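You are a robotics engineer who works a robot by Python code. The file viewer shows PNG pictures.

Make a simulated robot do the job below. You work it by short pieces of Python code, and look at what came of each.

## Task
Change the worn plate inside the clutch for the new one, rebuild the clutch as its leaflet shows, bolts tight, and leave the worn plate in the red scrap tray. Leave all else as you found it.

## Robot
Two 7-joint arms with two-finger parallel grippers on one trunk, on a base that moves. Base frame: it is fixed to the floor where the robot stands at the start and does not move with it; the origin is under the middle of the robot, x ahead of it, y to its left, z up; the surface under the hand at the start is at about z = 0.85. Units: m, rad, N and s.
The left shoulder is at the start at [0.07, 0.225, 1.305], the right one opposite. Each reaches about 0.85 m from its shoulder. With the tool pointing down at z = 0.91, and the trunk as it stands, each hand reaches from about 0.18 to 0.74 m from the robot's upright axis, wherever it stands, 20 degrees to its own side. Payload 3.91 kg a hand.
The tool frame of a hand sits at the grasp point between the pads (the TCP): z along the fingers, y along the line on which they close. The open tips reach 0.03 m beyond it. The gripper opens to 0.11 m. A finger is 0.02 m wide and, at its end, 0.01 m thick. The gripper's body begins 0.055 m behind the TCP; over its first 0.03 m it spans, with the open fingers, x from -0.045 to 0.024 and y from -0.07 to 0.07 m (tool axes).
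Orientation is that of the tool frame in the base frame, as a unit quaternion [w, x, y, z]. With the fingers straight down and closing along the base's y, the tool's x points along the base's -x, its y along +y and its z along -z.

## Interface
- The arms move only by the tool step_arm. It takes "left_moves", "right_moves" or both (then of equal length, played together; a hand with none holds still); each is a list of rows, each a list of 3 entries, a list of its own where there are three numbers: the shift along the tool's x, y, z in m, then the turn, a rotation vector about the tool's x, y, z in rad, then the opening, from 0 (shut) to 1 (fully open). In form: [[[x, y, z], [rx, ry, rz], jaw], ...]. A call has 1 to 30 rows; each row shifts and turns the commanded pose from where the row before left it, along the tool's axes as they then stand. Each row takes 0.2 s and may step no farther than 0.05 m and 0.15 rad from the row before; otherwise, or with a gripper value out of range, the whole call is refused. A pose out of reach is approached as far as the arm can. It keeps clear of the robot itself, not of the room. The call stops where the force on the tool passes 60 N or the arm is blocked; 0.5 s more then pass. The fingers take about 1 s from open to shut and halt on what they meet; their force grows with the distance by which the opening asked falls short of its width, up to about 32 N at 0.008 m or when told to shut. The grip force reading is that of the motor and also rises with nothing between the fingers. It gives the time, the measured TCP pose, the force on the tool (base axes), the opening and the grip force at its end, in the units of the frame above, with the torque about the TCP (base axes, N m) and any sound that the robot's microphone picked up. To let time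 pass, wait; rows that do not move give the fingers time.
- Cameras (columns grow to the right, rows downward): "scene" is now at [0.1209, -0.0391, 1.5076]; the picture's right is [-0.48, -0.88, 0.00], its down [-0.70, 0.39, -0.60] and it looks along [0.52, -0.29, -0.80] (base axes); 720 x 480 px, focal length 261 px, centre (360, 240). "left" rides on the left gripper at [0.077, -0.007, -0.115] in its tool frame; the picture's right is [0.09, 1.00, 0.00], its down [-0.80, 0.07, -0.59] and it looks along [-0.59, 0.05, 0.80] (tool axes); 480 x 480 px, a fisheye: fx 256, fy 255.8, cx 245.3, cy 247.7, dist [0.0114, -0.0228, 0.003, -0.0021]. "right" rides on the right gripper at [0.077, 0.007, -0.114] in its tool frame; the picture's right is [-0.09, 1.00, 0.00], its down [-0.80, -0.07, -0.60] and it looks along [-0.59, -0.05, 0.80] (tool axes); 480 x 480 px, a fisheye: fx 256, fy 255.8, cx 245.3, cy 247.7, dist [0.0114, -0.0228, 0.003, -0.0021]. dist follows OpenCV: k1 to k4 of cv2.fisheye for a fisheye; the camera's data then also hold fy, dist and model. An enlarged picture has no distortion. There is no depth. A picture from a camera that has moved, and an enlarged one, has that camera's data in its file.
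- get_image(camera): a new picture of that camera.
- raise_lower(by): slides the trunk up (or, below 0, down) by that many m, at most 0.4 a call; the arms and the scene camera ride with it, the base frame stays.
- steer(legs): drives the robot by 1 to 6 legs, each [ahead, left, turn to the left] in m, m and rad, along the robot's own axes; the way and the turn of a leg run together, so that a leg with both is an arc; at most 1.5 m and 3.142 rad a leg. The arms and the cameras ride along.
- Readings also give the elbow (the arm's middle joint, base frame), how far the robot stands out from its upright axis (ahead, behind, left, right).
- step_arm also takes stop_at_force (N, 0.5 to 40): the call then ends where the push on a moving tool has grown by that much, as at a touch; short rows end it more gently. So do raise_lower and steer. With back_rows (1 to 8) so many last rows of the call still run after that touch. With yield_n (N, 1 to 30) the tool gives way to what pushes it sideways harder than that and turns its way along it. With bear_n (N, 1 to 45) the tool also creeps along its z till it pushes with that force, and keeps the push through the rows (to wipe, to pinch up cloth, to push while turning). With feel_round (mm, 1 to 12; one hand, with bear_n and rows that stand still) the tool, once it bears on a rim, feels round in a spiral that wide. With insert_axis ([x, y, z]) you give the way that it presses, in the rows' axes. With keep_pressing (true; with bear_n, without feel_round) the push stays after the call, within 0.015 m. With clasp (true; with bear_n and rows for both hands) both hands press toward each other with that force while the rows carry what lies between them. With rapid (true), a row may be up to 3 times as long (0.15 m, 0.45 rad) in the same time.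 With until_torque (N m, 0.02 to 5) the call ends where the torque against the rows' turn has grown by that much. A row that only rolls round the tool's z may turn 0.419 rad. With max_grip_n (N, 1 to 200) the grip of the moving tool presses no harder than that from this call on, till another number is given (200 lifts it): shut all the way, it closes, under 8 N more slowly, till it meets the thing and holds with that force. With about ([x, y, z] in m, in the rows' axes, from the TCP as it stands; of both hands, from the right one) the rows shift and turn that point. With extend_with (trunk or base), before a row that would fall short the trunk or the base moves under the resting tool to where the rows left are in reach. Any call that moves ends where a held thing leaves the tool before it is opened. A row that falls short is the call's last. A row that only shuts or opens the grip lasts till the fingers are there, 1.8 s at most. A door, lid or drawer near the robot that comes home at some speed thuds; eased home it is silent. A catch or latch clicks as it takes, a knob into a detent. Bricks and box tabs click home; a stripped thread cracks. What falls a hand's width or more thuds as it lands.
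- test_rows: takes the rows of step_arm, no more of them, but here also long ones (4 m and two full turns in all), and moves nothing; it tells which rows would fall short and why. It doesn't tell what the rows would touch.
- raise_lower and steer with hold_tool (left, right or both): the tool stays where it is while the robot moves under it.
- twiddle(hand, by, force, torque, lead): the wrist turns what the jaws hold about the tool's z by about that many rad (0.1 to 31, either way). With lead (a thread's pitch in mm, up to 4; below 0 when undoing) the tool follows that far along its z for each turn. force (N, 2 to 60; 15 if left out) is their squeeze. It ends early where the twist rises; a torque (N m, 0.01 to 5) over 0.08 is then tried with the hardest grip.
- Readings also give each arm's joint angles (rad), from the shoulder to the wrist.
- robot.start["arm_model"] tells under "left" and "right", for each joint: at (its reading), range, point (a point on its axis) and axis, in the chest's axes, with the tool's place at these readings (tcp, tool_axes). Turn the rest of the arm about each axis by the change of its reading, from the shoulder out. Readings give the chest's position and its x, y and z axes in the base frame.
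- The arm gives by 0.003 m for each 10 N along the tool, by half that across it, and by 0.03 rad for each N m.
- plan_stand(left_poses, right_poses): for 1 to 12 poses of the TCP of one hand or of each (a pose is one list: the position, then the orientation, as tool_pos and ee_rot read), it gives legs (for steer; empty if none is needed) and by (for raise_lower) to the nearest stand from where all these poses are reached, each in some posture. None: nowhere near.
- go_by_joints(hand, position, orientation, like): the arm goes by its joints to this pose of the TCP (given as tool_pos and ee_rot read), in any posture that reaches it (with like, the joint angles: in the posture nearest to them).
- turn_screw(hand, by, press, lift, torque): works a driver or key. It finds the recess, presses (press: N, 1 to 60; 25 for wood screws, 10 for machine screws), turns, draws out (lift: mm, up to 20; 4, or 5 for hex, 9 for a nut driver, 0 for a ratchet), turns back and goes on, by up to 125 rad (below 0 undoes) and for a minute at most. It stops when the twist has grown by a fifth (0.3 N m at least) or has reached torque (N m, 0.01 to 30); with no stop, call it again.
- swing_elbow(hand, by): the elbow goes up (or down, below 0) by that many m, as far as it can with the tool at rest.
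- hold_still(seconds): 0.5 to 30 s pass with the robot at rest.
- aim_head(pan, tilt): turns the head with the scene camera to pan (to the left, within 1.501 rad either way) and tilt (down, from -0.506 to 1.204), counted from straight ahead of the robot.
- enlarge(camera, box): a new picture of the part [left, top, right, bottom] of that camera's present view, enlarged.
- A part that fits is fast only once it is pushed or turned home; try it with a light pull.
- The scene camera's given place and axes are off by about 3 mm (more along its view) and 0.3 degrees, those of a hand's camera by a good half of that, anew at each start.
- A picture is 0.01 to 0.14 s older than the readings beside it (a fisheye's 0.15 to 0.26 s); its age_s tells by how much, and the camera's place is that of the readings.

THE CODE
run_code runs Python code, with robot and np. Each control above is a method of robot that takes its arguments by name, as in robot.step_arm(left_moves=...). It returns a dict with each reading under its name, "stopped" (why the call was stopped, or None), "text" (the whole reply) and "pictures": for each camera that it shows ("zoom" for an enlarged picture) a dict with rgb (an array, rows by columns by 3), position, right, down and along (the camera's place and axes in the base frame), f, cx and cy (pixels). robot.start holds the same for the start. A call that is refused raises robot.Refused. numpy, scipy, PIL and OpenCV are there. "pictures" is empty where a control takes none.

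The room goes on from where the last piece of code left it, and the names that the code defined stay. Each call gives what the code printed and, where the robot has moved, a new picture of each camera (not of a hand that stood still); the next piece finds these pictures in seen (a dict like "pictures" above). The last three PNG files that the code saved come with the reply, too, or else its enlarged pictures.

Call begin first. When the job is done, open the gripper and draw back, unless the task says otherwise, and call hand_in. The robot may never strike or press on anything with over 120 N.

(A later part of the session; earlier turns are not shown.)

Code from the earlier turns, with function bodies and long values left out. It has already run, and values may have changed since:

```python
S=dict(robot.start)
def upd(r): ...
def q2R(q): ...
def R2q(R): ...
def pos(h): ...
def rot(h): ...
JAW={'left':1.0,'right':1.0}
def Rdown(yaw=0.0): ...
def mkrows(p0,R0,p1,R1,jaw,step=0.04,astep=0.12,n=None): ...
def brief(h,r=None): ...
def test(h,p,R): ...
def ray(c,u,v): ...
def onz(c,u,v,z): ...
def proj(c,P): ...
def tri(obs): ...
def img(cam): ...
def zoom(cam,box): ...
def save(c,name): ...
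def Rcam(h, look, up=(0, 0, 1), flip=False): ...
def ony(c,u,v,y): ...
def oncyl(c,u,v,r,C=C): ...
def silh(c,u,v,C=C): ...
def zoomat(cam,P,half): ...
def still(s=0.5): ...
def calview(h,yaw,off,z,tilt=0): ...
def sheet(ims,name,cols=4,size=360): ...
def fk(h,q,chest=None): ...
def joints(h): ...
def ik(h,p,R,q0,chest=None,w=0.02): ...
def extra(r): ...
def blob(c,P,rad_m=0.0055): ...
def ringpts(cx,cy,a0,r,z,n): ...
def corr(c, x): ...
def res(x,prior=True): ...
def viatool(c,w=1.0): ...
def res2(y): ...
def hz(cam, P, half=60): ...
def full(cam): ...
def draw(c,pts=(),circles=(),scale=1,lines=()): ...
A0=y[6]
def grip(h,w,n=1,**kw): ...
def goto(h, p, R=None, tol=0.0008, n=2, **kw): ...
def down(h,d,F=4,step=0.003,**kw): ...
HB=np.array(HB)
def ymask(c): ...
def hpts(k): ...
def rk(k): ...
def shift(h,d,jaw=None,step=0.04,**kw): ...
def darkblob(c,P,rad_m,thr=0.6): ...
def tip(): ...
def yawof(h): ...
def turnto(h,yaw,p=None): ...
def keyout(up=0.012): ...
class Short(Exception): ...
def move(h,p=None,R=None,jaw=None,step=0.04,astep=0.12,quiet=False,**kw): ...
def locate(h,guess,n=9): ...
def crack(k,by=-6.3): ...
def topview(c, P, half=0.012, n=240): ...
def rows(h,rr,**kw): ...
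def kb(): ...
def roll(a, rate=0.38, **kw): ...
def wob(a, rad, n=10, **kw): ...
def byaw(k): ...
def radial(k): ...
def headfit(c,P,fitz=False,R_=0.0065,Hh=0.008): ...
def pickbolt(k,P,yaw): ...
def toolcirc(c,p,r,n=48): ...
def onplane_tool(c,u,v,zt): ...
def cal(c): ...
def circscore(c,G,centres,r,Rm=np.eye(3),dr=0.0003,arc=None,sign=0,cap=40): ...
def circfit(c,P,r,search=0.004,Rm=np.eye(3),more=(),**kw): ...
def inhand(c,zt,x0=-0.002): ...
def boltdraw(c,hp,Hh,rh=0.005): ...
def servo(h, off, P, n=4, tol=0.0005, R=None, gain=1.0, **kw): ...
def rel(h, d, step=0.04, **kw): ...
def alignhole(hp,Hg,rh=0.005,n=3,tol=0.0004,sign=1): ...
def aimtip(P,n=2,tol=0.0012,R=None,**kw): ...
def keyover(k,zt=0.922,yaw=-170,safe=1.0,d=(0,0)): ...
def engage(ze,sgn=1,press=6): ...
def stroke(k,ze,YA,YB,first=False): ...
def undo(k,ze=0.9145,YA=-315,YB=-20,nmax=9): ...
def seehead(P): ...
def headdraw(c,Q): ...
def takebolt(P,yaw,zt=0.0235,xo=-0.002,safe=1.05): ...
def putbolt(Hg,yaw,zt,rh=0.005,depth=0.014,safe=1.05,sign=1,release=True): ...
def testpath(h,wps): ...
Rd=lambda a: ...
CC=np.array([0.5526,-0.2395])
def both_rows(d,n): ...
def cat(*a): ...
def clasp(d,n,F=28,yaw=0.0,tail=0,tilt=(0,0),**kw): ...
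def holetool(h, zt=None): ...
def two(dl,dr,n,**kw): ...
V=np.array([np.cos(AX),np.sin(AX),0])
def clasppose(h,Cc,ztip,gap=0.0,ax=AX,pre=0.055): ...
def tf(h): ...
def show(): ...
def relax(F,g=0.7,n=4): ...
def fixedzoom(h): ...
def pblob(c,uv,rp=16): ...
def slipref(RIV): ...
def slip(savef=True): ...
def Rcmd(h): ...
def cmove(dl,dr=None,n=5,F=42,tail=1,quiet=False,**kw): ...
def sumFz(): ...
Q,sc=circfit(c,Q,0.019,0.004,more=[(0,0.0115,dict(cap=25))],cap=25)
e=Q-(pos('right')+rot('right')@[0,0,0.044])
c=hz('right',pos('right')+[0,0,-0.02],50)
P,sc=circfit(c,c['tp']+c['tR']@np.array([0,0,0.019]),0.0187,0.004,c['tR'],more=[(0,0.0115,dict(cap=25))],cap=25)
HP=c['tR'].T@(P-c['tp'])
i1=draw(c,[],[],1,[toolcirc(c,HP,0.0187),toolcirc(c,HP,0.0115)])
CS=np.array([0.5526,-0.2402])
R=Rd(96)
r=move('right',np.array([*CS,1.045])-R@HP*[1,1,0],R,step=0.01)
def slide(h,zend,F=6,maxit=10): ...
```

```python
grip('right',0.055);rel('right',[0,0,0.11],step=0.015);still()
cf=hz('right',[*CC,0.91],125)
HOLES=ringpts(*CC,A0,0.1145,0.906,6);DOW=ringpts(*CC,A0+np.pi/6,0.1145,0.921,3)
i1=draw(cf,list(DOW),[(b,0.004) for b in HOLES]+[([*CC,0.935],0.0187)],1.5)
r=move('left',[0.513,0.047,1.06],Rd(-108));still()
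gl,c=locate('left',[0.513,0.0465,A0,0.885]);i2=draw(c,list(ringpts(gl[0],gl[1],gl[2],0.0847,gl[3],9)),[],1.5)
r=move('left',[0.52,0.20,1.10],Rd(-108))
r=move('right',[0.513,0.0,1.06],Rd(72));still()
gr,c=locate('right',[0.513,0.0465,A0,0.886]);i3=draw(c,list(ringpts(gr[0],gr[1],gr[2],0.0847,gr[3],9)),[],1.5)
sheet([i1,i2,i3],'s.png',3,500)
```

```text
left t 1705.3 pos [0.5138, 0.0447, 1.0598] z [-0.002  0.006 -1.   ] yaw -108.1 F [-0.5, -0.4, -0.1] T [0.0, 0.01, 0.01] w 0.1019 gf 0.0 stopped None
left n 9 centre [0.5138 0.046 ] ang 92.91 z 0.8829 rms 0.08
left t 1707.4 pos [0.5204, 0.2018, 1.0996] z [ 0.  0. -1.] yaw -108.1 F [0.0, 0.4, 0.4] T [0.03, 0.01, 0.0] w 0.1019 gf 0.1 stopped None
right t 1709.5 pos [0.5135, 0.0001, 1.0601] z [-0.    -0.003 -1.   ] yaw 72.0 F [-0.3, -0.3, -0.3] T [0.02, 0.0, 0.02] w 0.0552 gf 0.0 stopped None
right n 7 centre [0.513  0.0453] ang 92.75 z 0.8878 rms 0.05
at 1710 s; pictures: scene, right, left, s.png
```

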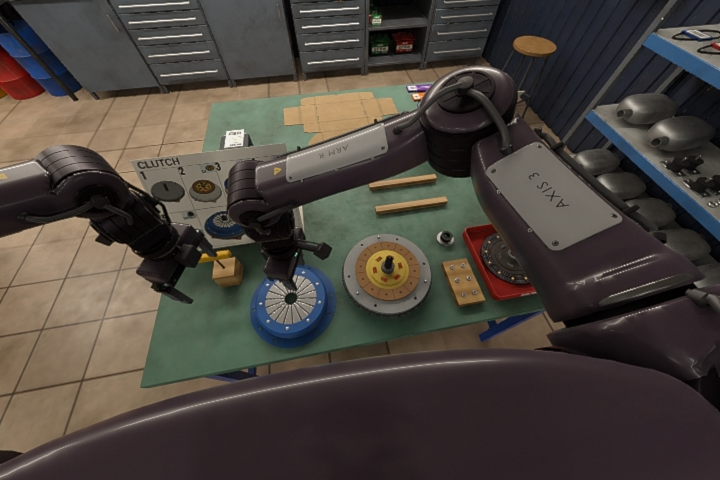

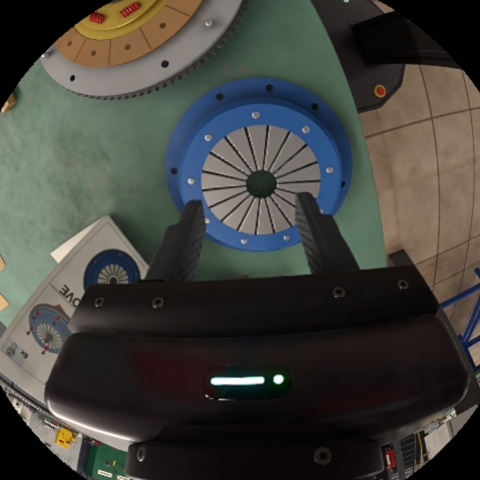

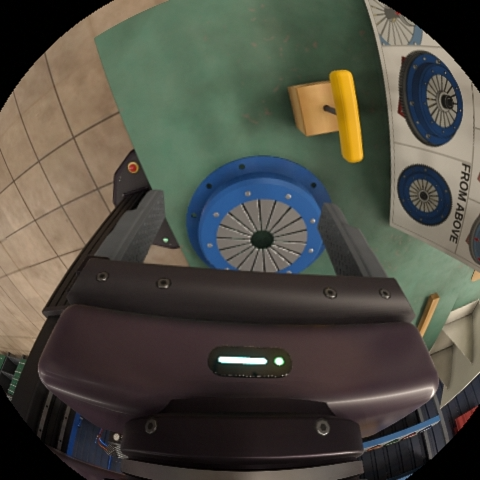

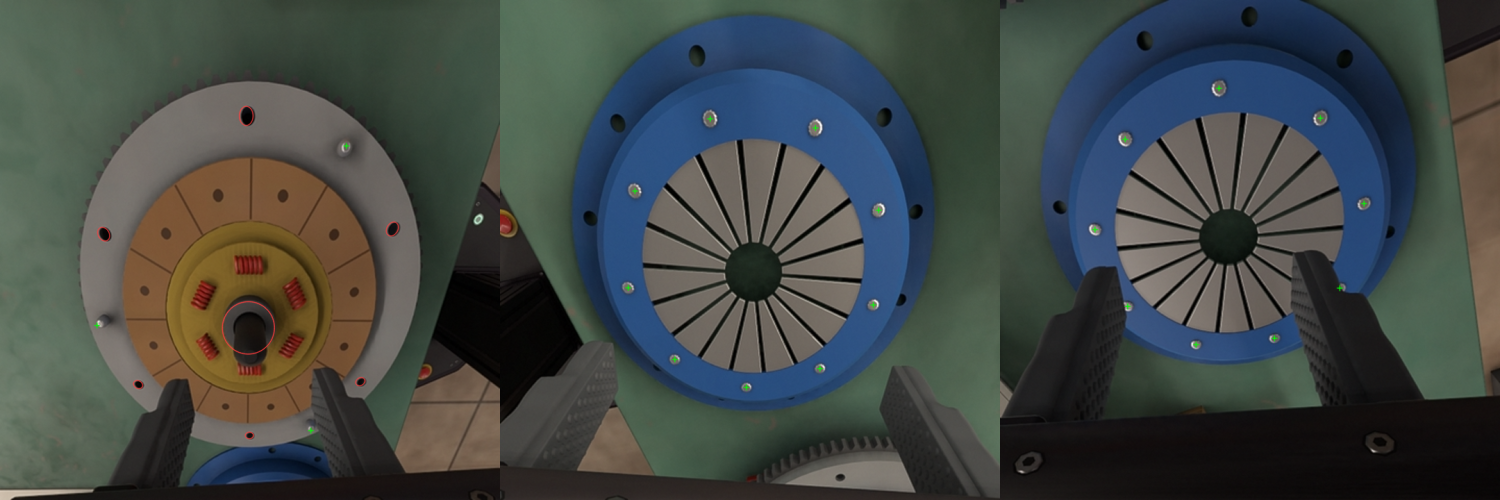

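```python
CV=np.array([0.5134,0.0457]);AX2=np.radians(72.9);V2=np.array([np.cos(AX2),np.sin(AX2),0])
JAW['left']=JAW['right']=0.100/0.11
for h in('right','left'):
    p,R=clasppose(h,CV,1.0,0.008,AX2);move(h,p,R)
for h in('right','left'):
    p,R=clasppose(h,CV,0.905,0.008,AX2);move(h,p,R,step=0.015)
    p,R=clasppose(h,CV,0.87,0.008,AX2);r=move(h,p,R,step=0.005,stop_at_force=4)
    assert not r['stopped']
for h in('left','right'):
    r=rel(h,[0,0,-0.022],step=0.0015,stop_at_force=3);brief(h)
    rel(h,[0,0,0.0025])
for h,s_ in(('left',-1),('right',1)):
    r=rel(h,V2*s_*0.014,step=0.001,stop_at_force=2.5);brief(h)
r=cmove([0,0,0],n=8,F=20,tail=0)
relax(20)
```

```text
right t 1711.8 pos [0.4855, -0.0576, 1.0311] z [ 0.017  0.05  -0.999] yaw 73.1 F [-0.1, -0.9, 0.1] T [0.01, 0.01, 0.01] w 0.0996 gf 0.1 stopped None
left t 1713.8 pos [0.5443, 0.1479, 1.0307] z [-0.01  -0.057 -0.998] yaw -106.7 F [0.5, 0.1, -0.5] T [0.03, -0.01, 0.0] w 0.1 gf 0.0 stopped None
right t 1715.6 pos [0.4797, -0.0574, 0.9342] z [ 0.017  0.05  -0.999] yaw 73.1 F [0.1, 0.0, -0.4] T [0.0, 0.02, -0.01] w 0.0996 gf 0.1 stopped None
right t 1717.5 pos [0.4803, -0.0596, 0.8975] z [ 0.016  0.056 -0.998] yaw 72.5 F [-0.1, -0.6, 0.3] T [0.0, -0.02, 0.01] w 0.0996 gf 0.1 stopped None
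left t 1719.4 pos [0.5445, 0.1496, 0.9351] z [-0.018 -0.05  -0.999] yaw -107.1 F [0.0, -0.1, 0.7] T [0.04, 0.02, -0.01] w 0.1 gf 0.1 stopped None
left t 1721.3 pos [0.5454, 0.1491, 0.8992] z [-0.016 -0.049 -0.999] yaw -107.1 F [-0.5, -0.1, 0.0] T [0.01, 0.0, -0.02] w 0.1 gf 0.1 stopped None
   >> stopped in row 12 (left hand): the force on the tool changed by as much as was asked; the commanded pose now lies on the row's line, as far along as the tool got
left t 1724.3 pos [0.5472, 0.1501, 0.8846] z [-0.015 -0.051 -0.999] yaw -107.2 F [0.7, 0.6, -0.1] T [0.0, -0.01, -0.04] w 0.1 gf 0.1 stopped stopped in row 12 (left hand): the force on the tool changed by as much as was asked; the commanded pose now lies on the row's line, as far along as the tool got
   >> stopped in row 12 (right hand): the force on the tool changed by as much as was asked; the commanded pose now lies on the row's line, as far along as the tool got
right t 1727.7 pos [0.4812, -0.0588, 0.885] z [ 0.016  0.056 -0.998] yaw 72.5 F [-0.1, -0.1, -0.6] T [-0.02, -0.03, 0.02] w 0.0996 gf 0.0 stopped stopped in row 12 (right hand): the force on the tool changed by as much as was asked; the commanded pose now lies on the row's line, as far along as the tool got
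   >> stopped in row 13 (left hand): the force on the tool changed by as much as was asked; the commanded pose now lies on the row's line, as far along as the tool got
left t 1731.5 pos [0.543, 0.1396, 0.8861] z [-0.014 -0.048 -0.999] yaw -107.1 F [0.1, 0.3, 0.2] T [-0.01, -0.01, 0.06] w 0.1001 gf 0.5 stopped stopped in row 13 (left hand): the force on the tool changed by as much as was asked; the commanded pose now lies on the row's line, as far along as the tool got
   >> stopped in row 13 (right hand): the force on the tool changed by as much as was asked; the commanded pose now lies on the row's line, as far along as the tool got
right t 1734.6 pos [0.4841, -0.0481, 0.8865] z [ 0.016  0.056 -0.998] yaw 72.5 F [0.3, -0.1, -0.5] T [-0.01, -0.02, 0.01] w 0.0999 gf 0.1 stopped stopped in row 13 (right hand): the force on the tool changed by as much as was asked; the commanded pose now lies on the row's line, as far along as the tool got
    left Ftool [19.9  1.  -1.5] Ttool [-0.07  0.58  0.07] w 0.1005 gf 2.1 pos [0.5432, 0.139, 0.886] z [-0.006 -0.019 -1.   ]
    right Ftool [19.5  2.5 -7.4] Ttool [-0.08  0.5  -0.07] w 0.1012 gf 3.3 pos [0.4847, -0.0482, 0.8853] z [ 0.003  0.027 -1.   ]
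    sumF [-1.5  0.7  8. ] t 1736.4
    left Ftool [18.9  0.5 -1.4] Ttool [-0.06  0.6   0.08] w 0.1005 gf 1.8 pos [0.5432, 0.139, 0.886] z [-0.006 -0.019 -1.   ]
    right Ftool [19.1  2.5 -6.6] Ttool [-0.16  0.54 -0.14] w 0.1012 gf 3.7 pos [0.4847, -0.0482, 0.8853] z [ 0.003  0.027 -1.   ]
    sumF [-2.1  0.3  7.1] t 1737.8
at 1738 s; pictures: scene, right, left
```

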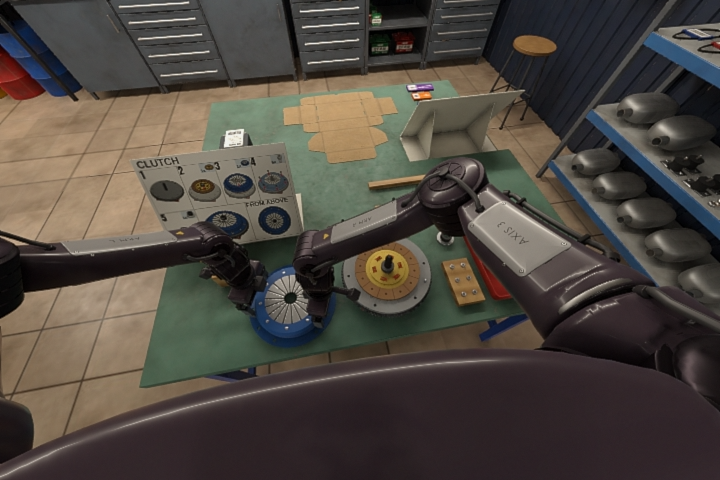

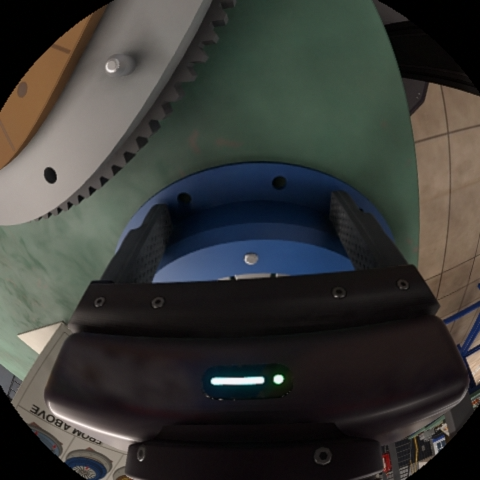

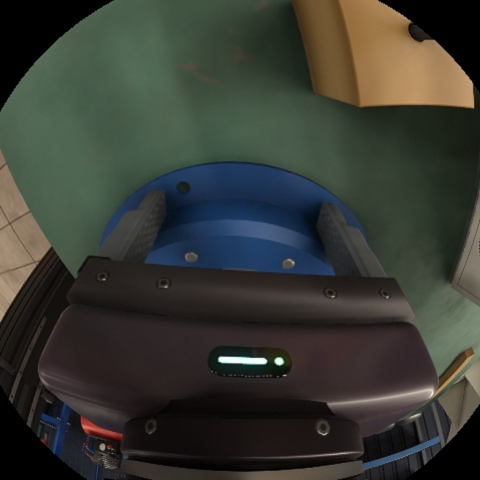

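```python
r=cmove([0,0,0],n=8,F=42,tail=0)
JAW['left']=JAW['right']=0.0968/0.11
r=cmove([0,0,0],n=3,F=42,tail=0)
relax(42)
REF=slipref(ringpts(*CV,np.radians(92.85),0.0847,0.886,9));print({h:REF[h] for h in('left','right')})
mid0=(pos('left')+pos('right'))/2
for i in range(2):
    r=cmove([0,0,0.011],n=7,tail=2);slip()
```

```text
left Ftool [41.5  2.2  0.4] Ttool [-0.05  0.64  0.2 ] w 0.1013 gf 4.2 pos [0.5426, 0.1386, 0.8863] z [-0.    -0.003 -1.   ]
    right Ftool [43.2  3.5 -9.9] Ttool [-0.11  0.68 -0.13] w 0.1015 gf 6.2 pos [0.4841, -0.0454, 0.8854] z [-0.004  0.005 -1.   ]
    sumF [-2.  -1.2  9.3] t 1739.6
    left Ftool [39.8  2.4 -1.2] Ttool [-0.1   0.66  0.23] w 0.1013 gf 15.9 pos [0.5426, 0.1386, 0.8863] z [-0.002 -0.004 -1.   ]
    right Ftool [ 41.9   4.6 -10.6] Ttool [ 0.04  0.72 -0.23] w 0.1017 gf 15.5 pos [0.4841, -0.0454, 0.8853] z [-0.005  0.006 -1.   ]
    sumF [-3.  -1.3 11.4] t 1745.2
    left Ftool [40.4  1.6  0.1] Ttool [0.01 0.68 0.2 ] w 0.1013 gf 15.3 pos [0.5426, 0.1386, 0.8863] z [-0.002 -0.004 -1.   ]
    right Ftool [ 42.4   3.6 -10.1] Ttool [0.03 0.59 0.04] w 0.1017 gf 15.7 pos [0.4841, -0.0453, 0.8853] z [-0.005  0.006 -1.   ]
    sumF [-2.8 -1.3  9.6] t 1746.6
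{'left': [(np.int64(8), array([321.42910448, 293.87126866])), (np.int64(0), array([111.45804196, 278.69055944]))], 'right': [(np.int64(4), array([239.85973597, 282.76567657]))]}
    left Ftool [42.   3.2 16.7] Ttool [-0.18  0.85 -0.21] w 0.1013 gf 15.4 pos [0.5414, 0.1379, 0.8899] z [-0.    0.01 -1.  ]
    right Ftool [41.1  2.7 12.2] Ttool [-0.18  0.35 -0.23] w 0.1017 gf 15.8 pos [0.4849, -0.0458, 0.887] z [-0.006  0.008 -1.   ]
    sumF [  0.2   1.1 -28.7] t 1748.7
    slip px left [array([-0.2, -0.4]), array([-0. , -0.5])]
    slip px right [array([-0. , -0.2])]
    left Ftool [40.6  3.  15.4] Ttool [-0.14  0.83 -0.18] w 0.1013 gf 15.4 pos [0.5408, 0.1391, 0.9014] z [ 0.    0.01 -1.  ]
    right Ftool [41.9  1.5 14. ] Ttool [-0.14  0.45 -0.19] w 0.1017 gf 15.5 pos [0.4854, -0.0473, 0.898] z [-0.006  0.008 -1.   ]
    sumF [  0.7  -1.3 -29.2] t 1750.7
    slip px left [array([-0.2, -0.3]), array([-0. , -0.6])]
    slip px right [array([-0. , -0.2])]
at 1751 s; pictures: scene, right, left, s.png
```

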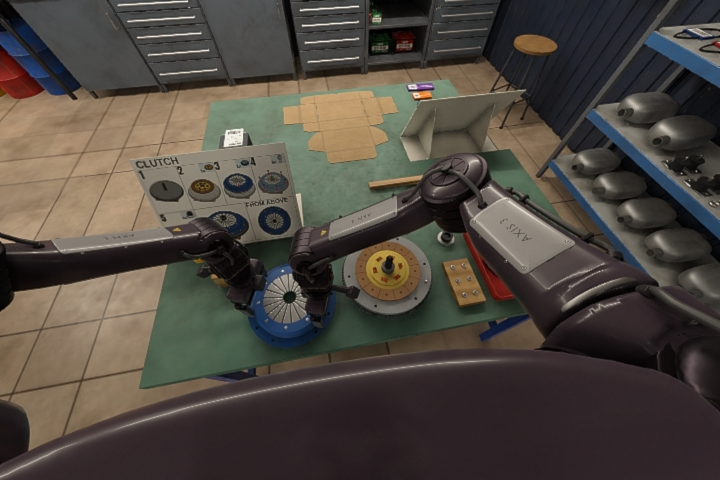

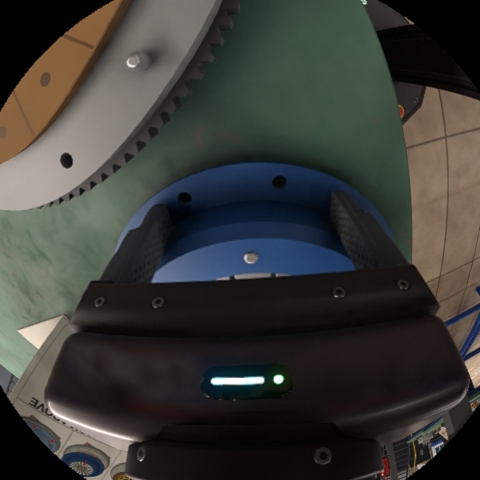

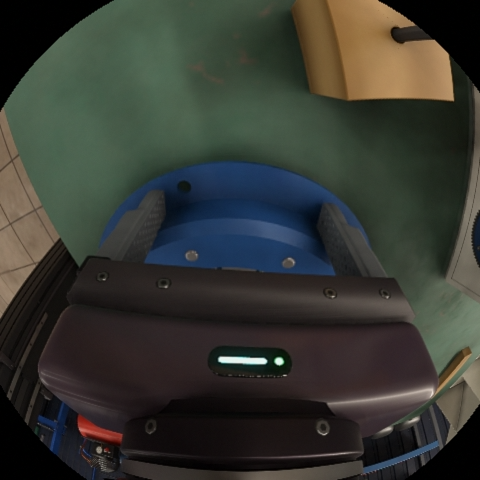

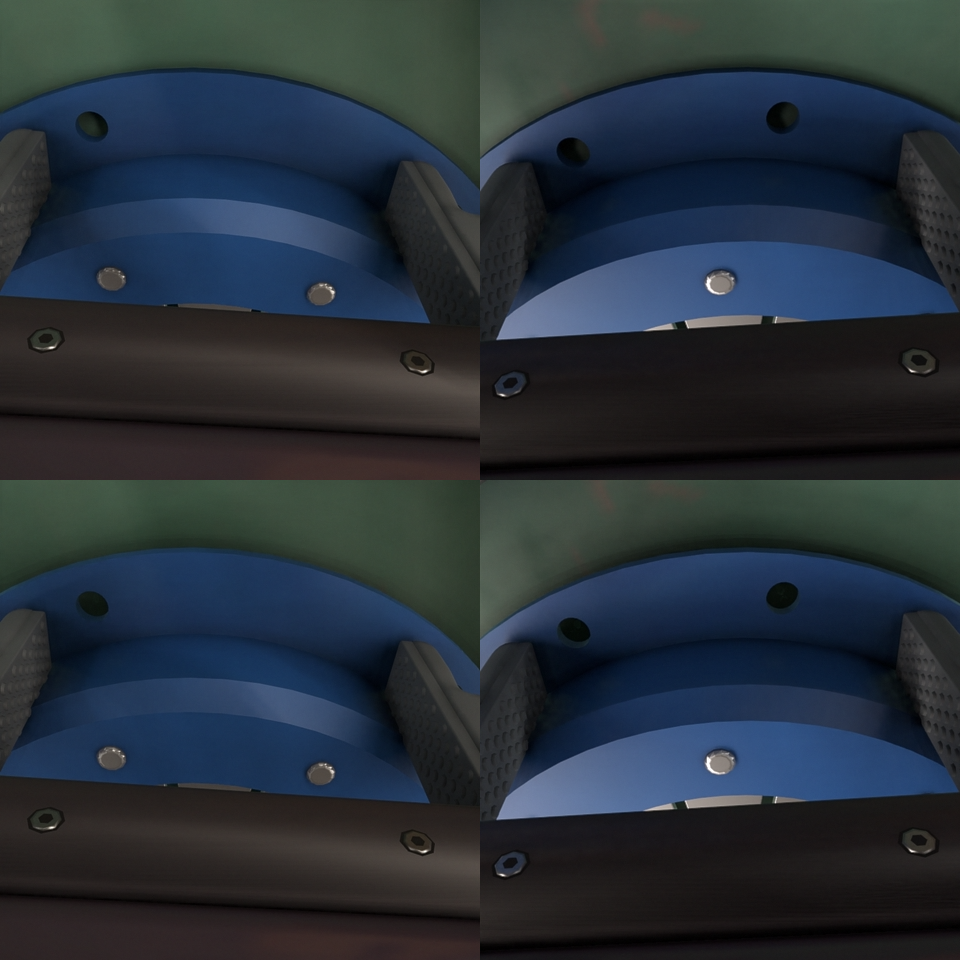

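```python
def mid(): return (pos('left')+pos('right'))/2
def carry(d,n,dz0=0.0009,g=0.7,**kw):
    e=(pos('left')[2]-pos('right')[2]-dz0)*g/2
    return cmove(np.array(d)-[0,0,e],np.array(d)+[0,0,e],n=n,**kw)
for i in range(2):
    r=carry([0,0,(1.05-mid()[2])/(2-i)],14);slip(False)
for i in range(3):
    d=(np.array([*CC,1.05])-mid())/(3-i)
    r=carry(d,16);slip(i==2)
    if r['stopped'] or 'out of reach' in r['text']: break
print(mid())
```

```text
left Ftool [41.8  2.6 14.9] Ttool [-0.07  0.82 -0.16] w 0.1013 gf 15.8 pos [0.5409, 0.1384, 0.9764] z [-0.004  0.002 -1.   ]
    right Ftool [42.5  2.1 15. ] Ttool [-0.07  0.57 -0.26] w 0.1017 gf 16.0 pos [0.4863, -0.0462, 0.9733] z [-0.005  0.004 -1.   ]
    sumF [ -0.1  -0.7 -30. ] t 1753.9
    slip px left [array([-0.4, -0.4]), array([-0. , -0.6])]
    slip px right [array([-0.1, -0.2])]
    left Ftool [40.7  2.8 14.1] Ttool [-0.05  0.81 -0.13] w 0.1013 gf 15.6 pos [0.5391, 0.136, 1.0502] z [-0.003 -0.002 -1.   ]
    right Ftool [40.8  1.9 13.1] Ttool [-0.01  0.73 -0.2 ] w 0.1016 gf 15.9 pos [0.4841, -0.0483, 1.0499] z [-0.005  0.004 -1.   ]
    sumF [  0.4  -0.2 -27.4] t 1757.1
    slip px left [array([-0.4, -0.3]), array([-0. , -0.7])]
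    slip px right [array([-0.3, -0.3])]
    left Ftool [41.5  1.7 13.4] Ttool [ 0.03  0.69 -0.08] w 0.1013 gf 15.4 pos [0.554, 0.0422, 1.0489] z [-0.01  0.   -1.  ]
    right Ftool [40.9  1.6 15.2] Ttool [-0.    0.79 -0.2 ] w 0.1015 gf 15.2 pos [0.4978, -0.1417, 1.0481] z [-0.006  0.001 -1.   ]
    sumF [ -0.3   0.6 -28.7] t 1761.0
    slip px left [array([-0.4, -0.6]), array([-0. , -0.9])]
    slip px right [array([-0.5, -0.3])]
    left Ftool [42.8  1.  13.3] Ttool [0.1  0.57 0.05] w 0.1013 gf 15.4 pos [0.5666, -0.0536, 1.0492] z [-0.012  0.003 -1.   ]
    right Ftool [41.9  0.7 15.2] Ttool [ 0.08  0.75 -0.14] w 0.1015 gf 14.9 pos [0.5088, -0.2377, 1.0478] z [-0.008  0.001 -1.   ]
    sumF [ -0.1   0.9 -28.4] t 1764.8
    slip px left [array([-0.5, -0.6]), array([-0.1, -1.1])]
    slip px right [array([-0.7, -0.4])]
    left Ftool [41.2 -0.9 12.4] Ttool [0.1  0.61 0.29] w 0.1008 gf 14.9 pos [0.5824, -0.1461, 1.0499] z [-0.01   0.003 -1.   ]
    right Ftool [42.1 -2.5 15.8] Ttool [ 0.12  0.94 -0.  ] w 0.1015 gf 14.9 pos [0.5244, -0.3307, 1.0487] z [-0.01   0.003 -1.   ]
    sumF [  0.6  -1.1 -28.2] t 1768.7
    slip px left [array([-0.5, -0.7]), array([-0.2, -1.1])]
    slip px right [array([-0.8, -0.5])]
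[ 0.5534 -0.2384  1.0493]
at 1769 s; pictures: scene, right, left, s.png
```

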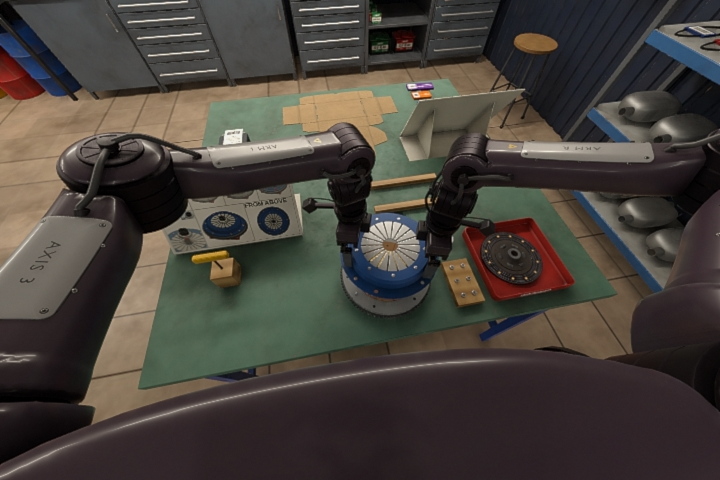

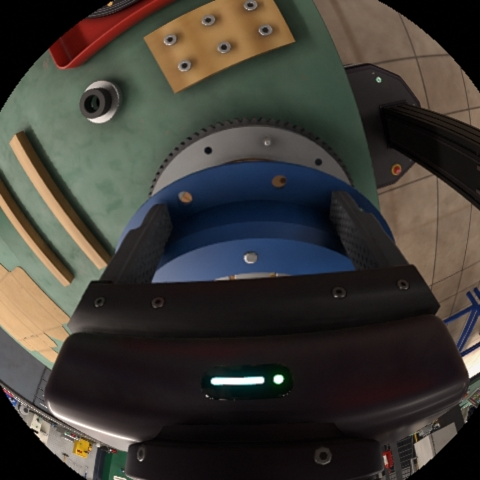

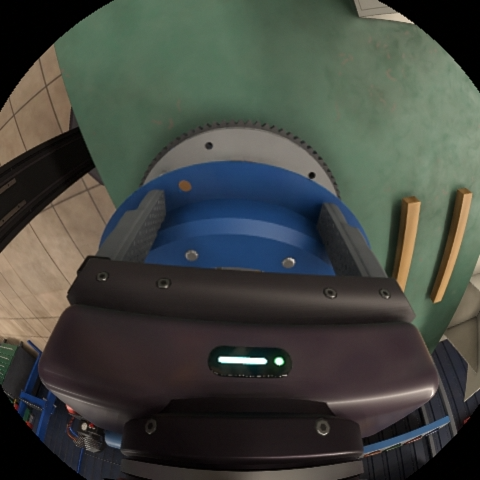

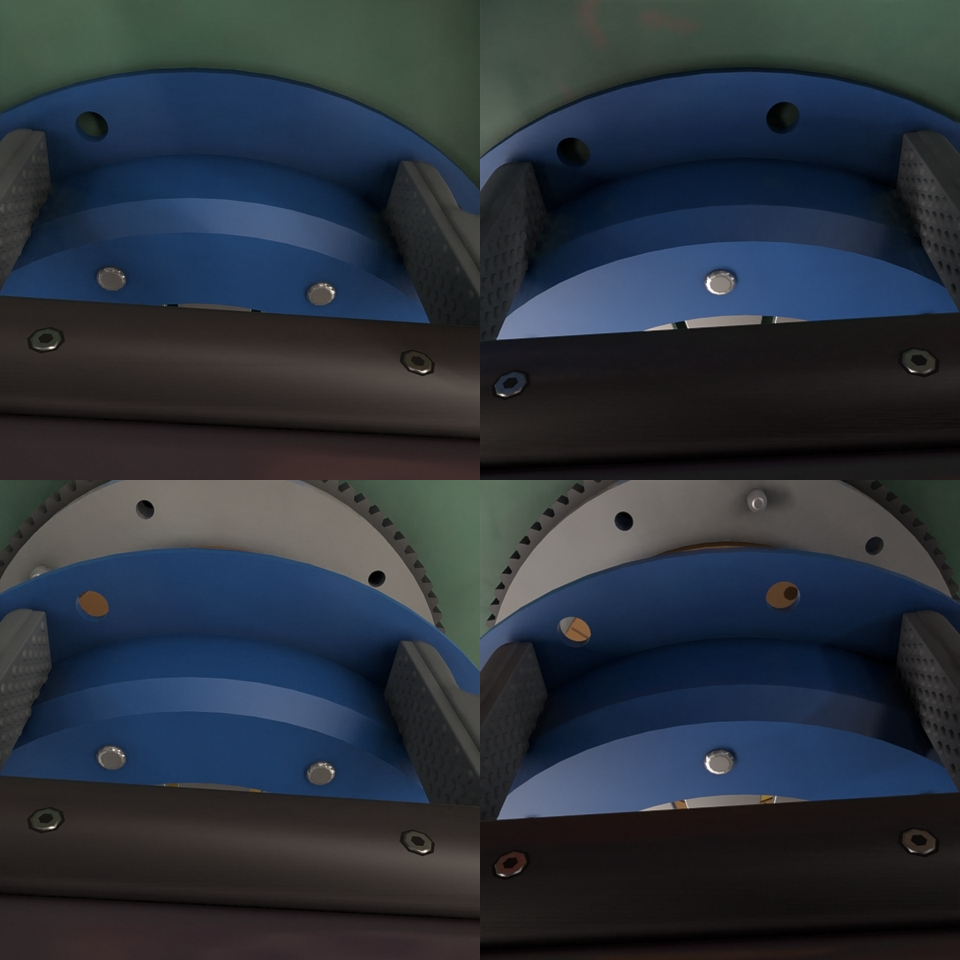

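```python
def cturn(dyaw,d=(0,0,0),n=4,F=42,tail=1):
    m=mid();kwargs={}
    for h in('left','right'):
        dd=np.array(d,float)+np.cross([0,0,dyaw],pos(h)-m);Rc=Rcmd(h)
        kwargs[h+'_moves']=[[[float(v) for v in Rc.T@dd/n],[float(v) for v in Rc.T@np.array([0,0,dyaw])/n],JAW[h]]]*n+[[[0,0,0],[0,0,0],JAW[h]]]*tail
    r=upd(robot.step_arm(**kwargs,bear_n=F,clasp=True));extra(r);return r
cturn(np.radians(-0.6),[-0.0005,-0.001,0])
r=carry([0,0,1.0-mid()[2]],12,tail=2)
def holemeas():
    out=[];ims=[]
    for h,k in(('left',0),('right',3)):
        Hf=HOLES[k].copy();zc_=pos(h)[2]-0.032
        c=hz(h,Hf+[0,0,0.03],45)
        Pf,s1=circfit(c,Hf,0.004,0.004,sign=1,dr=0.0005)
        Pc,s2=circfit(c,[Hf[0],Hf[1],zc_],0.0046,0.005,dr=0.0004,cap=20)
        print(h,'fly',Pf.round(4),'%.0f'%s1,'cover',Pc.round(4),'%.0f'%s2,'err mm',((Pf-Pc)[:2]*1000).round(1));out.append((Pf-Pc)[:2]);ims.append(draw(c,[],[(Pf,0.004),(Pc,0.0046)]))
    sheet(ims,'s.png',2,640);return out
E=holemeas()
```

```text
left Ftool [42.3 -1.2 11.6] Ttool [0.28 0.53 0.3 ] w 0.1008 gf 15.1 pos [0.5827, -0.1475, 1.0012] z [-0.01   0.003 -1.   ]
    right Ftool [42.5 -2.3 16.1] Ttool [ 0.3   0.87 -0.02] w 0.1015 gf 14.7 pos [0.5225, -0.3308, 1.0005] z [-0.008  0.004 -1.   ]
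    sumF [  0.3  -0.3 -27.8] t 1773.1
left fly [ 0.5499 -0.1241  0.906 ] 31 cover [ 0.5501 -0.1241  0.9692] 16 err mm [-0.2  0. ]
right fly [ 0.5573 -0.3541  0.906 ] 35 cover [ 0.557  -0.3534  0.9685] 18 err mm [ 0.3 -0.7]
at 1773 s; pictures: scene, right, left, s.png
```

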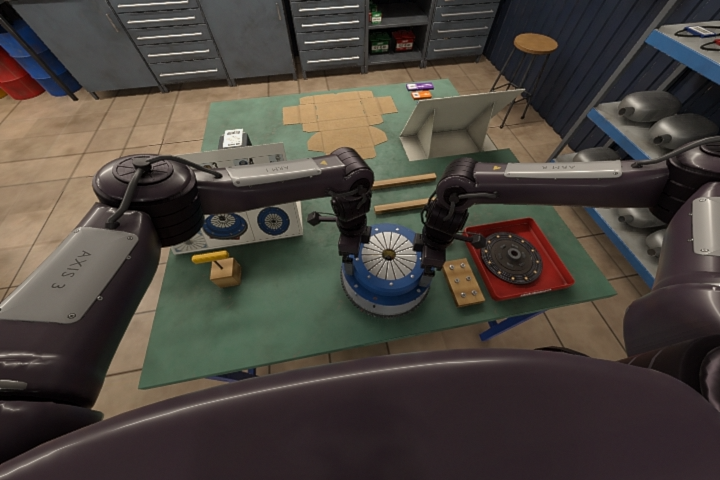

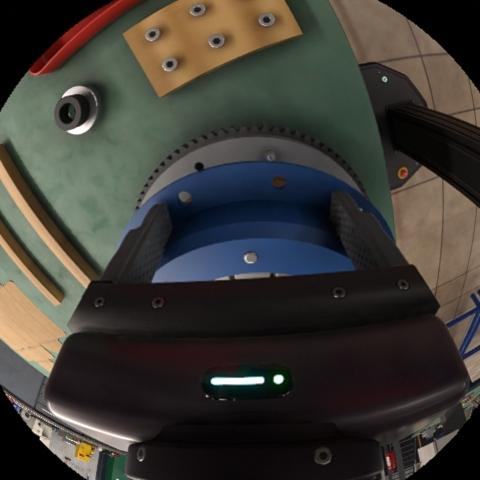

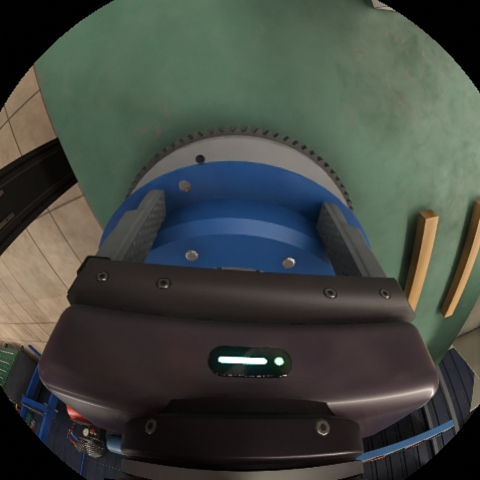

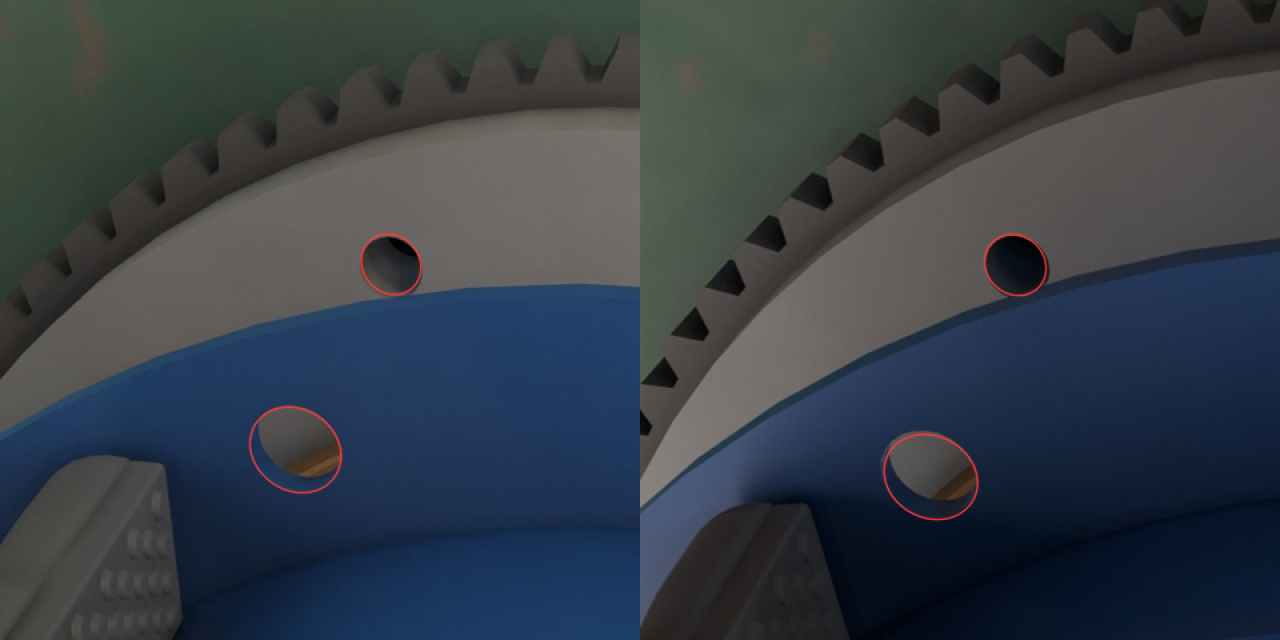

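```python
r=carry([0,-0.0003,0.9595-mid()[2]],14,tail=2,g=0.3)
c=hz('right',DOW[1],40);c2=hz('left',HOLES[0],40)
Pc,s2=circfit(c,[*DOW[1][:2],pos('right')[2]-0.032],0.0048,0.005,dr=0.0004,cap=20);print(Pc,DOW[1],s2)
sheet([draw(c,[[*Pc[:2],0.921]],[(Pc,0.0048),([*Pc[:2],0.921],0.002)]),c2],'s.png',2,640)
zc=hz('scene',[0.50,-0.24,0.93],50)
```

```text
left Ftool [41.6  0.2 13.4] Ttool [0.27 0.64 0.23] w 0.1008 gf 15.2 pos [0.5823, -0.1492, 0.9591] z [-0.009  0.009 -1.   ]
    right Ftool [41.3 -1.4 14.3] Ttool [ 0.2   0.74 -0.12] w 0.1015 gf 14.6 pos [0.522, -0.3315, 0.9584] z [-0.007  0.007 -1.   ]
    sumF [  1.1   0.1 -27.7] t 1776.5
[ 0.49874636 -0.3406593   0.9264    ] [ 0.49866824 -0.34050305  0.921     ] 16.576725
at 1777 s; pictures: scene, right, left, s.png
```

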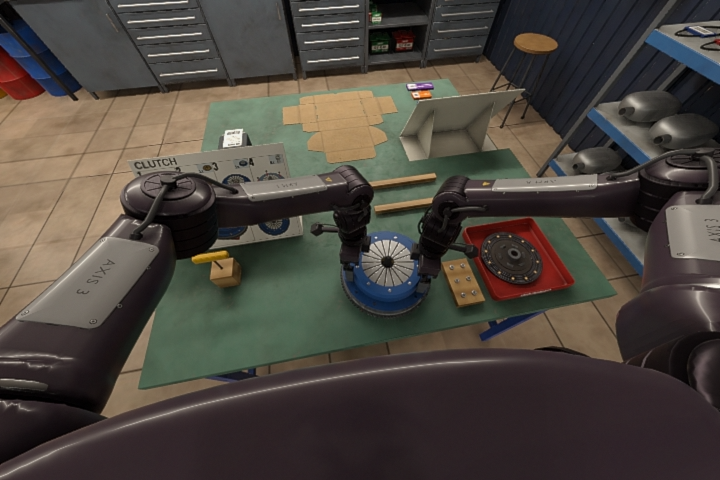

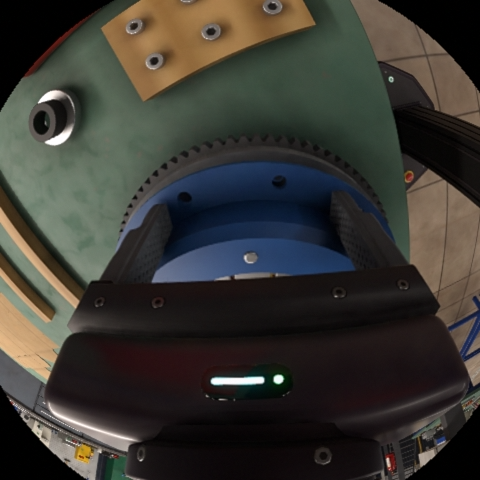

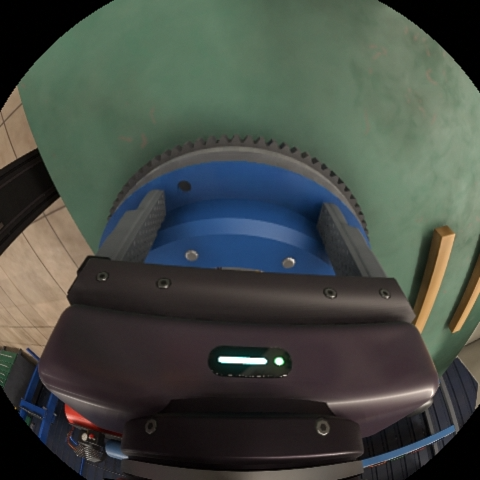

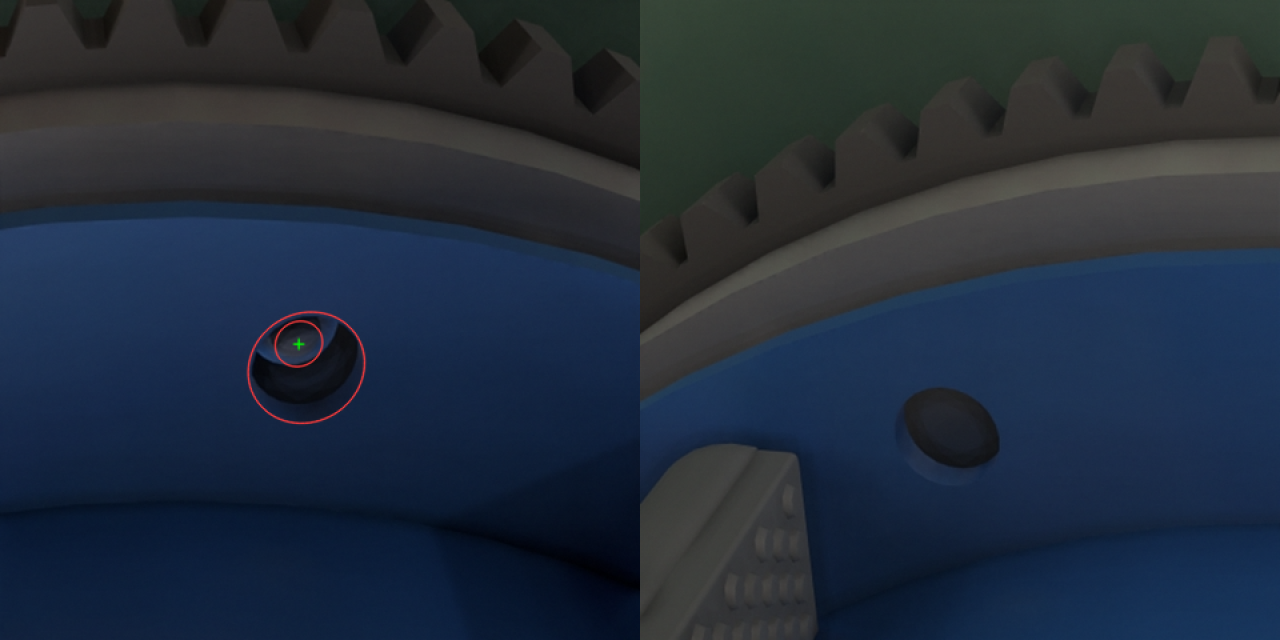

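```python
for i in range(9):
    r=cmove([0,0,-0.004],n=3,tail=1,quiet=True);print(pos('left')[2],pos('right')[2],S['left_force'],S['right_force'])
    if sumFz()>-3: break
show();slip()
zc=hz('scene',[0.52,-0.24,0.93],50);save(zc,'s2.png')
```

```text
0.956 0.9534 [12.0, 40.8, -12.2] [-11.6, -40.4, -16.8]
0.952 0.9491 [11.9, 41.5, -14.0] [-11.7, -40.5, -15.0]
0.9472 0.9453 [11.7, 40.3, -13.9] [-12.3, -40.2, -15.4]
0.944 0.9428 [12.4, 39.7, -12.4] [-12.2, -39.4, -15.2]
0.9435 0.9411 [14.0, 40.0, -5.3] [-13.0, -39.5, -5.4]
0.9434 0.9411 [9.0, 42.4, 4.5] [-12.2, -41.5, 1.4]
    left Ftool [43.1 -4.4 -4.4] Ttool [-0.7   0.52  0.21] w 0.1008 gf 15.4 pos [0.5829, -0.1471, 0.9434] z [-0.004  0.002 -1.   ]
    right Ftool [43.2 -1.4 -1.5] Ttool [-0.35  0.62  0.03] w 0.1015 gf 15.3 pos [0.5212, -0.3311, 0.9411] z [ 0.     0.003 -1.   ]
    sumF [-3.2  0.9  5.9] t 1783.2
    slip px left [array([-0.8, -0.9]), array([-0.1, -1.4])]
    slip px right [array([-0.8, -0.9])]
at 1783 s; pictures: scene, right, left, s.png, s2.png
```

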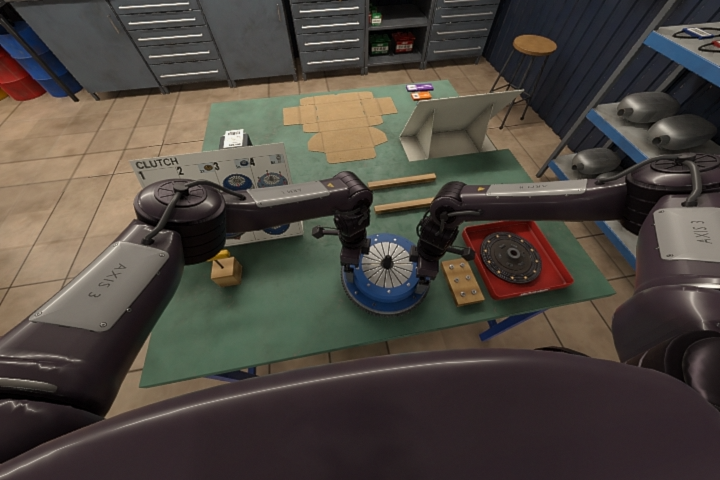

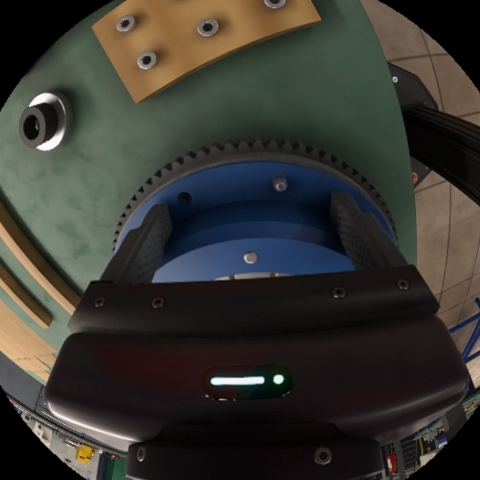

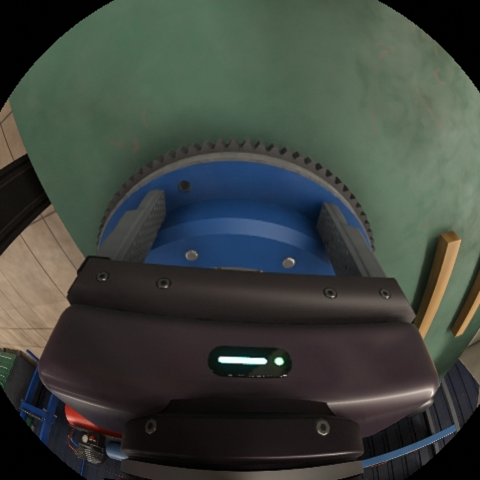

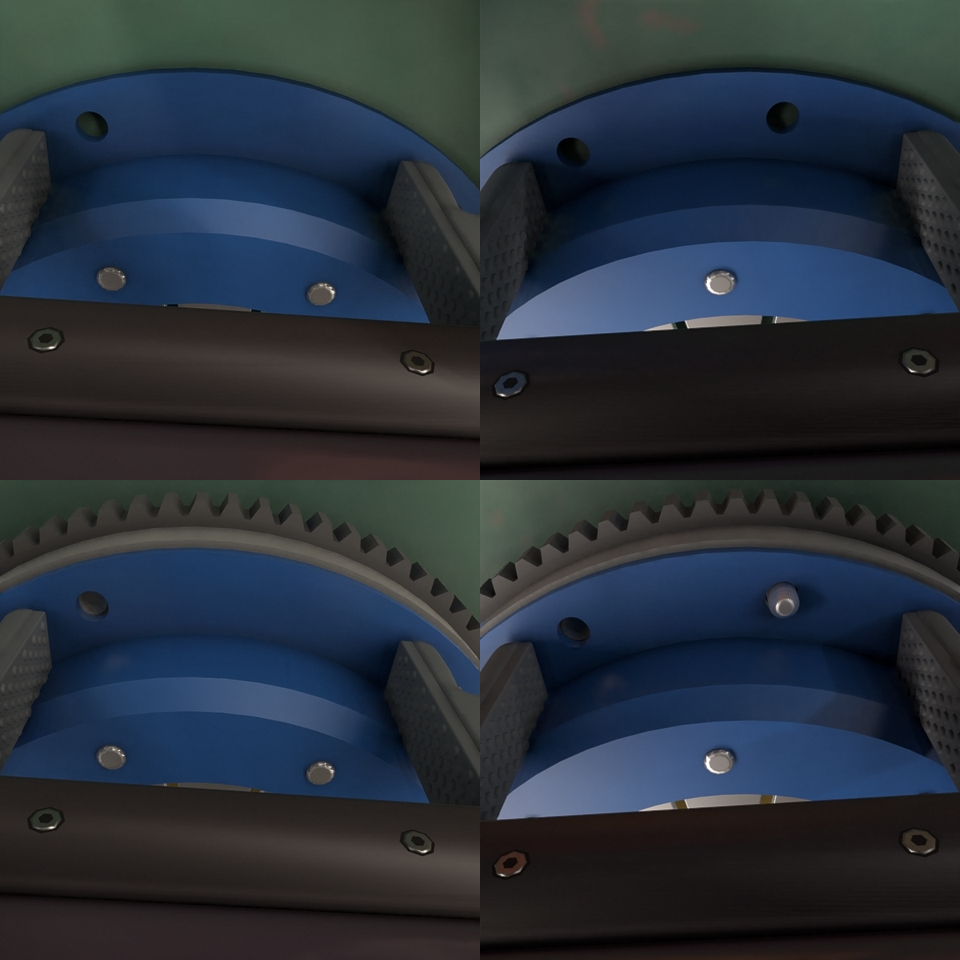

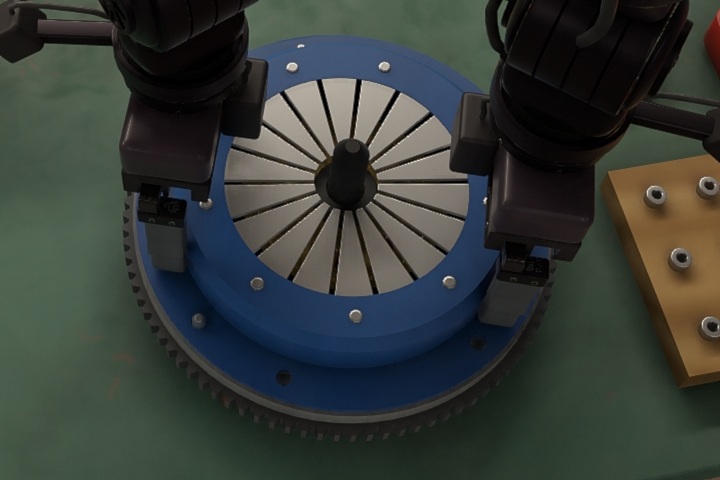

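```python
r=cmove([0,0,0],n=4,F=15,tail=0,quiet=True)
JAW['left']=JAW['right']=0.102/0.11
r=cmove([0,0,0],n=3,F=4,tail=0)
two(V*0.012,-V*0.012,4);brief('left');brief('right')
two([0,0,0.12],[0,0,0.12],6)
r=move('left',[0.52,0.20,1.13],Rd(-88))
r=move('right',[0.52,-0.38,1.08],Rd(92))
r=upd(robot.steer(legs=[[0.0,-0.057,0.0]]));extra(r);print(S['robot x, y, heading'],r['stopped'])
HF=ringpts(*CC,A0,0.1145,0.910,6)
HBT=HB+[0,0.001,0.009]
ims,zt=takebolt(HBT[0],92,zt=0.022)
ims+=putbolt(HF[3],byaw(3),zt,rh=0.0046,depth=0.0095,release=False)
sheet(ims,'s.png',4,360)
```

```text
left Ftool [ 6.1  1.4 -1.3] Ttool [-0.01  0.2  -0.01] w 0.1034 gf 5.2 pos [0.5831, -0.1479, 0.9445] z [-0.012 -0.038 -0.999]
    right Ftool [ 7.  -0.1  0.5] Ttool [0.11 0.21 0.03] w 0.1034 gf 3.3 pos [0.5209, -0.3327, 0.9464] z [ 0.013  0.049 -0.999]
    sumF [ 1.2 -1.3  0.2] t 1785.5
left t 1787.4 pos [0.5842, -0.1377, 0.9443] z [-0.015 -0.048 -0.999] yaw -108.2 F [0.4, 0.5, 0.4] T [0.01, -0.02, 0.0] w 0.1021 gf 0.2 stopped None
right t 1787.4 pos [0.5194, -0.3379, 0.9453] z [ 0.013  0.057 -0.998] yaw 72.3 F [0.9, 0.8, -0.8] T [-0.01, 0.0, 0.0] w 0.1018 gf 0.1 stopped None
left t 1791.9 pos [0.519, 0.201, 1.1311] z [ 0.  0. -1.] yaw -87.9 F [0.4, 0.9, -0.3] T [-0.02, 0.01, 0.01] w 0.1021 gf 0.0 stopped None
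right t 1793.6 pos [0.5209, -0.38, 1.0797] z [ 0.001 -0.001 -1.   ] yaw 91.8 F [0.1, -1.0, -0.1] T [0.04, -0.03, 0.01] w 0.1018 gf 0.1 stopped None
[0.1044, -0.156, 0.002] None
   head [ 0.5465 -0.4816  0.879 ] sc 58 [ -1.5   2.3 -29.3]
   head [ 0.5462 -0.4818  0.879 ] sc 54 [ -0.2  -0.6 -11.7]
   >> stopped in row 6 (right hand): the force on the tool changed by as much as was asked; the commanded pose now lies on the row's line, as far along as the tool got
right t 1803.5 pos [0.5459, -0.4841, 0.9021] z [-0.001 -0.004 -1.   ] yaw 91.9 F [0.7, -0.7, 2.7] T [-0.03, 0.02, 0.03] w 0.0124 gf 12.6 stopped None
   inhand [-2.6 -0.4 22.6] sc 52 hole [ 0.5566 -0.3537  0.91  ] sc 30 [ -0.9  -0.7 -15.1]
   hole err [-0.5  0.1 -3.8] score 23
   >> stopped in row 12 (right hand): the force on the tool changed by as much as was asked; the commanded pose now lies on the row's line, as far along as the tool got
right t 1814.8 pos [0.556, -0.3551, 0.9452] z [ 0.003  0.    -1.   ] yaw 92.1 F [-0.3, 0.5, -1.2] T [-0.01, 0.0, -0.03] w 0.0123 gf 15.9 stopped stopped in row 12 (right hand): the force on the tool changed by as much as was asked; the commanded pose now lies on the row's line, as far along as the tool got
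   sunk 0.0094
at 1815 s; pictures: scene, right, left, s.png
```

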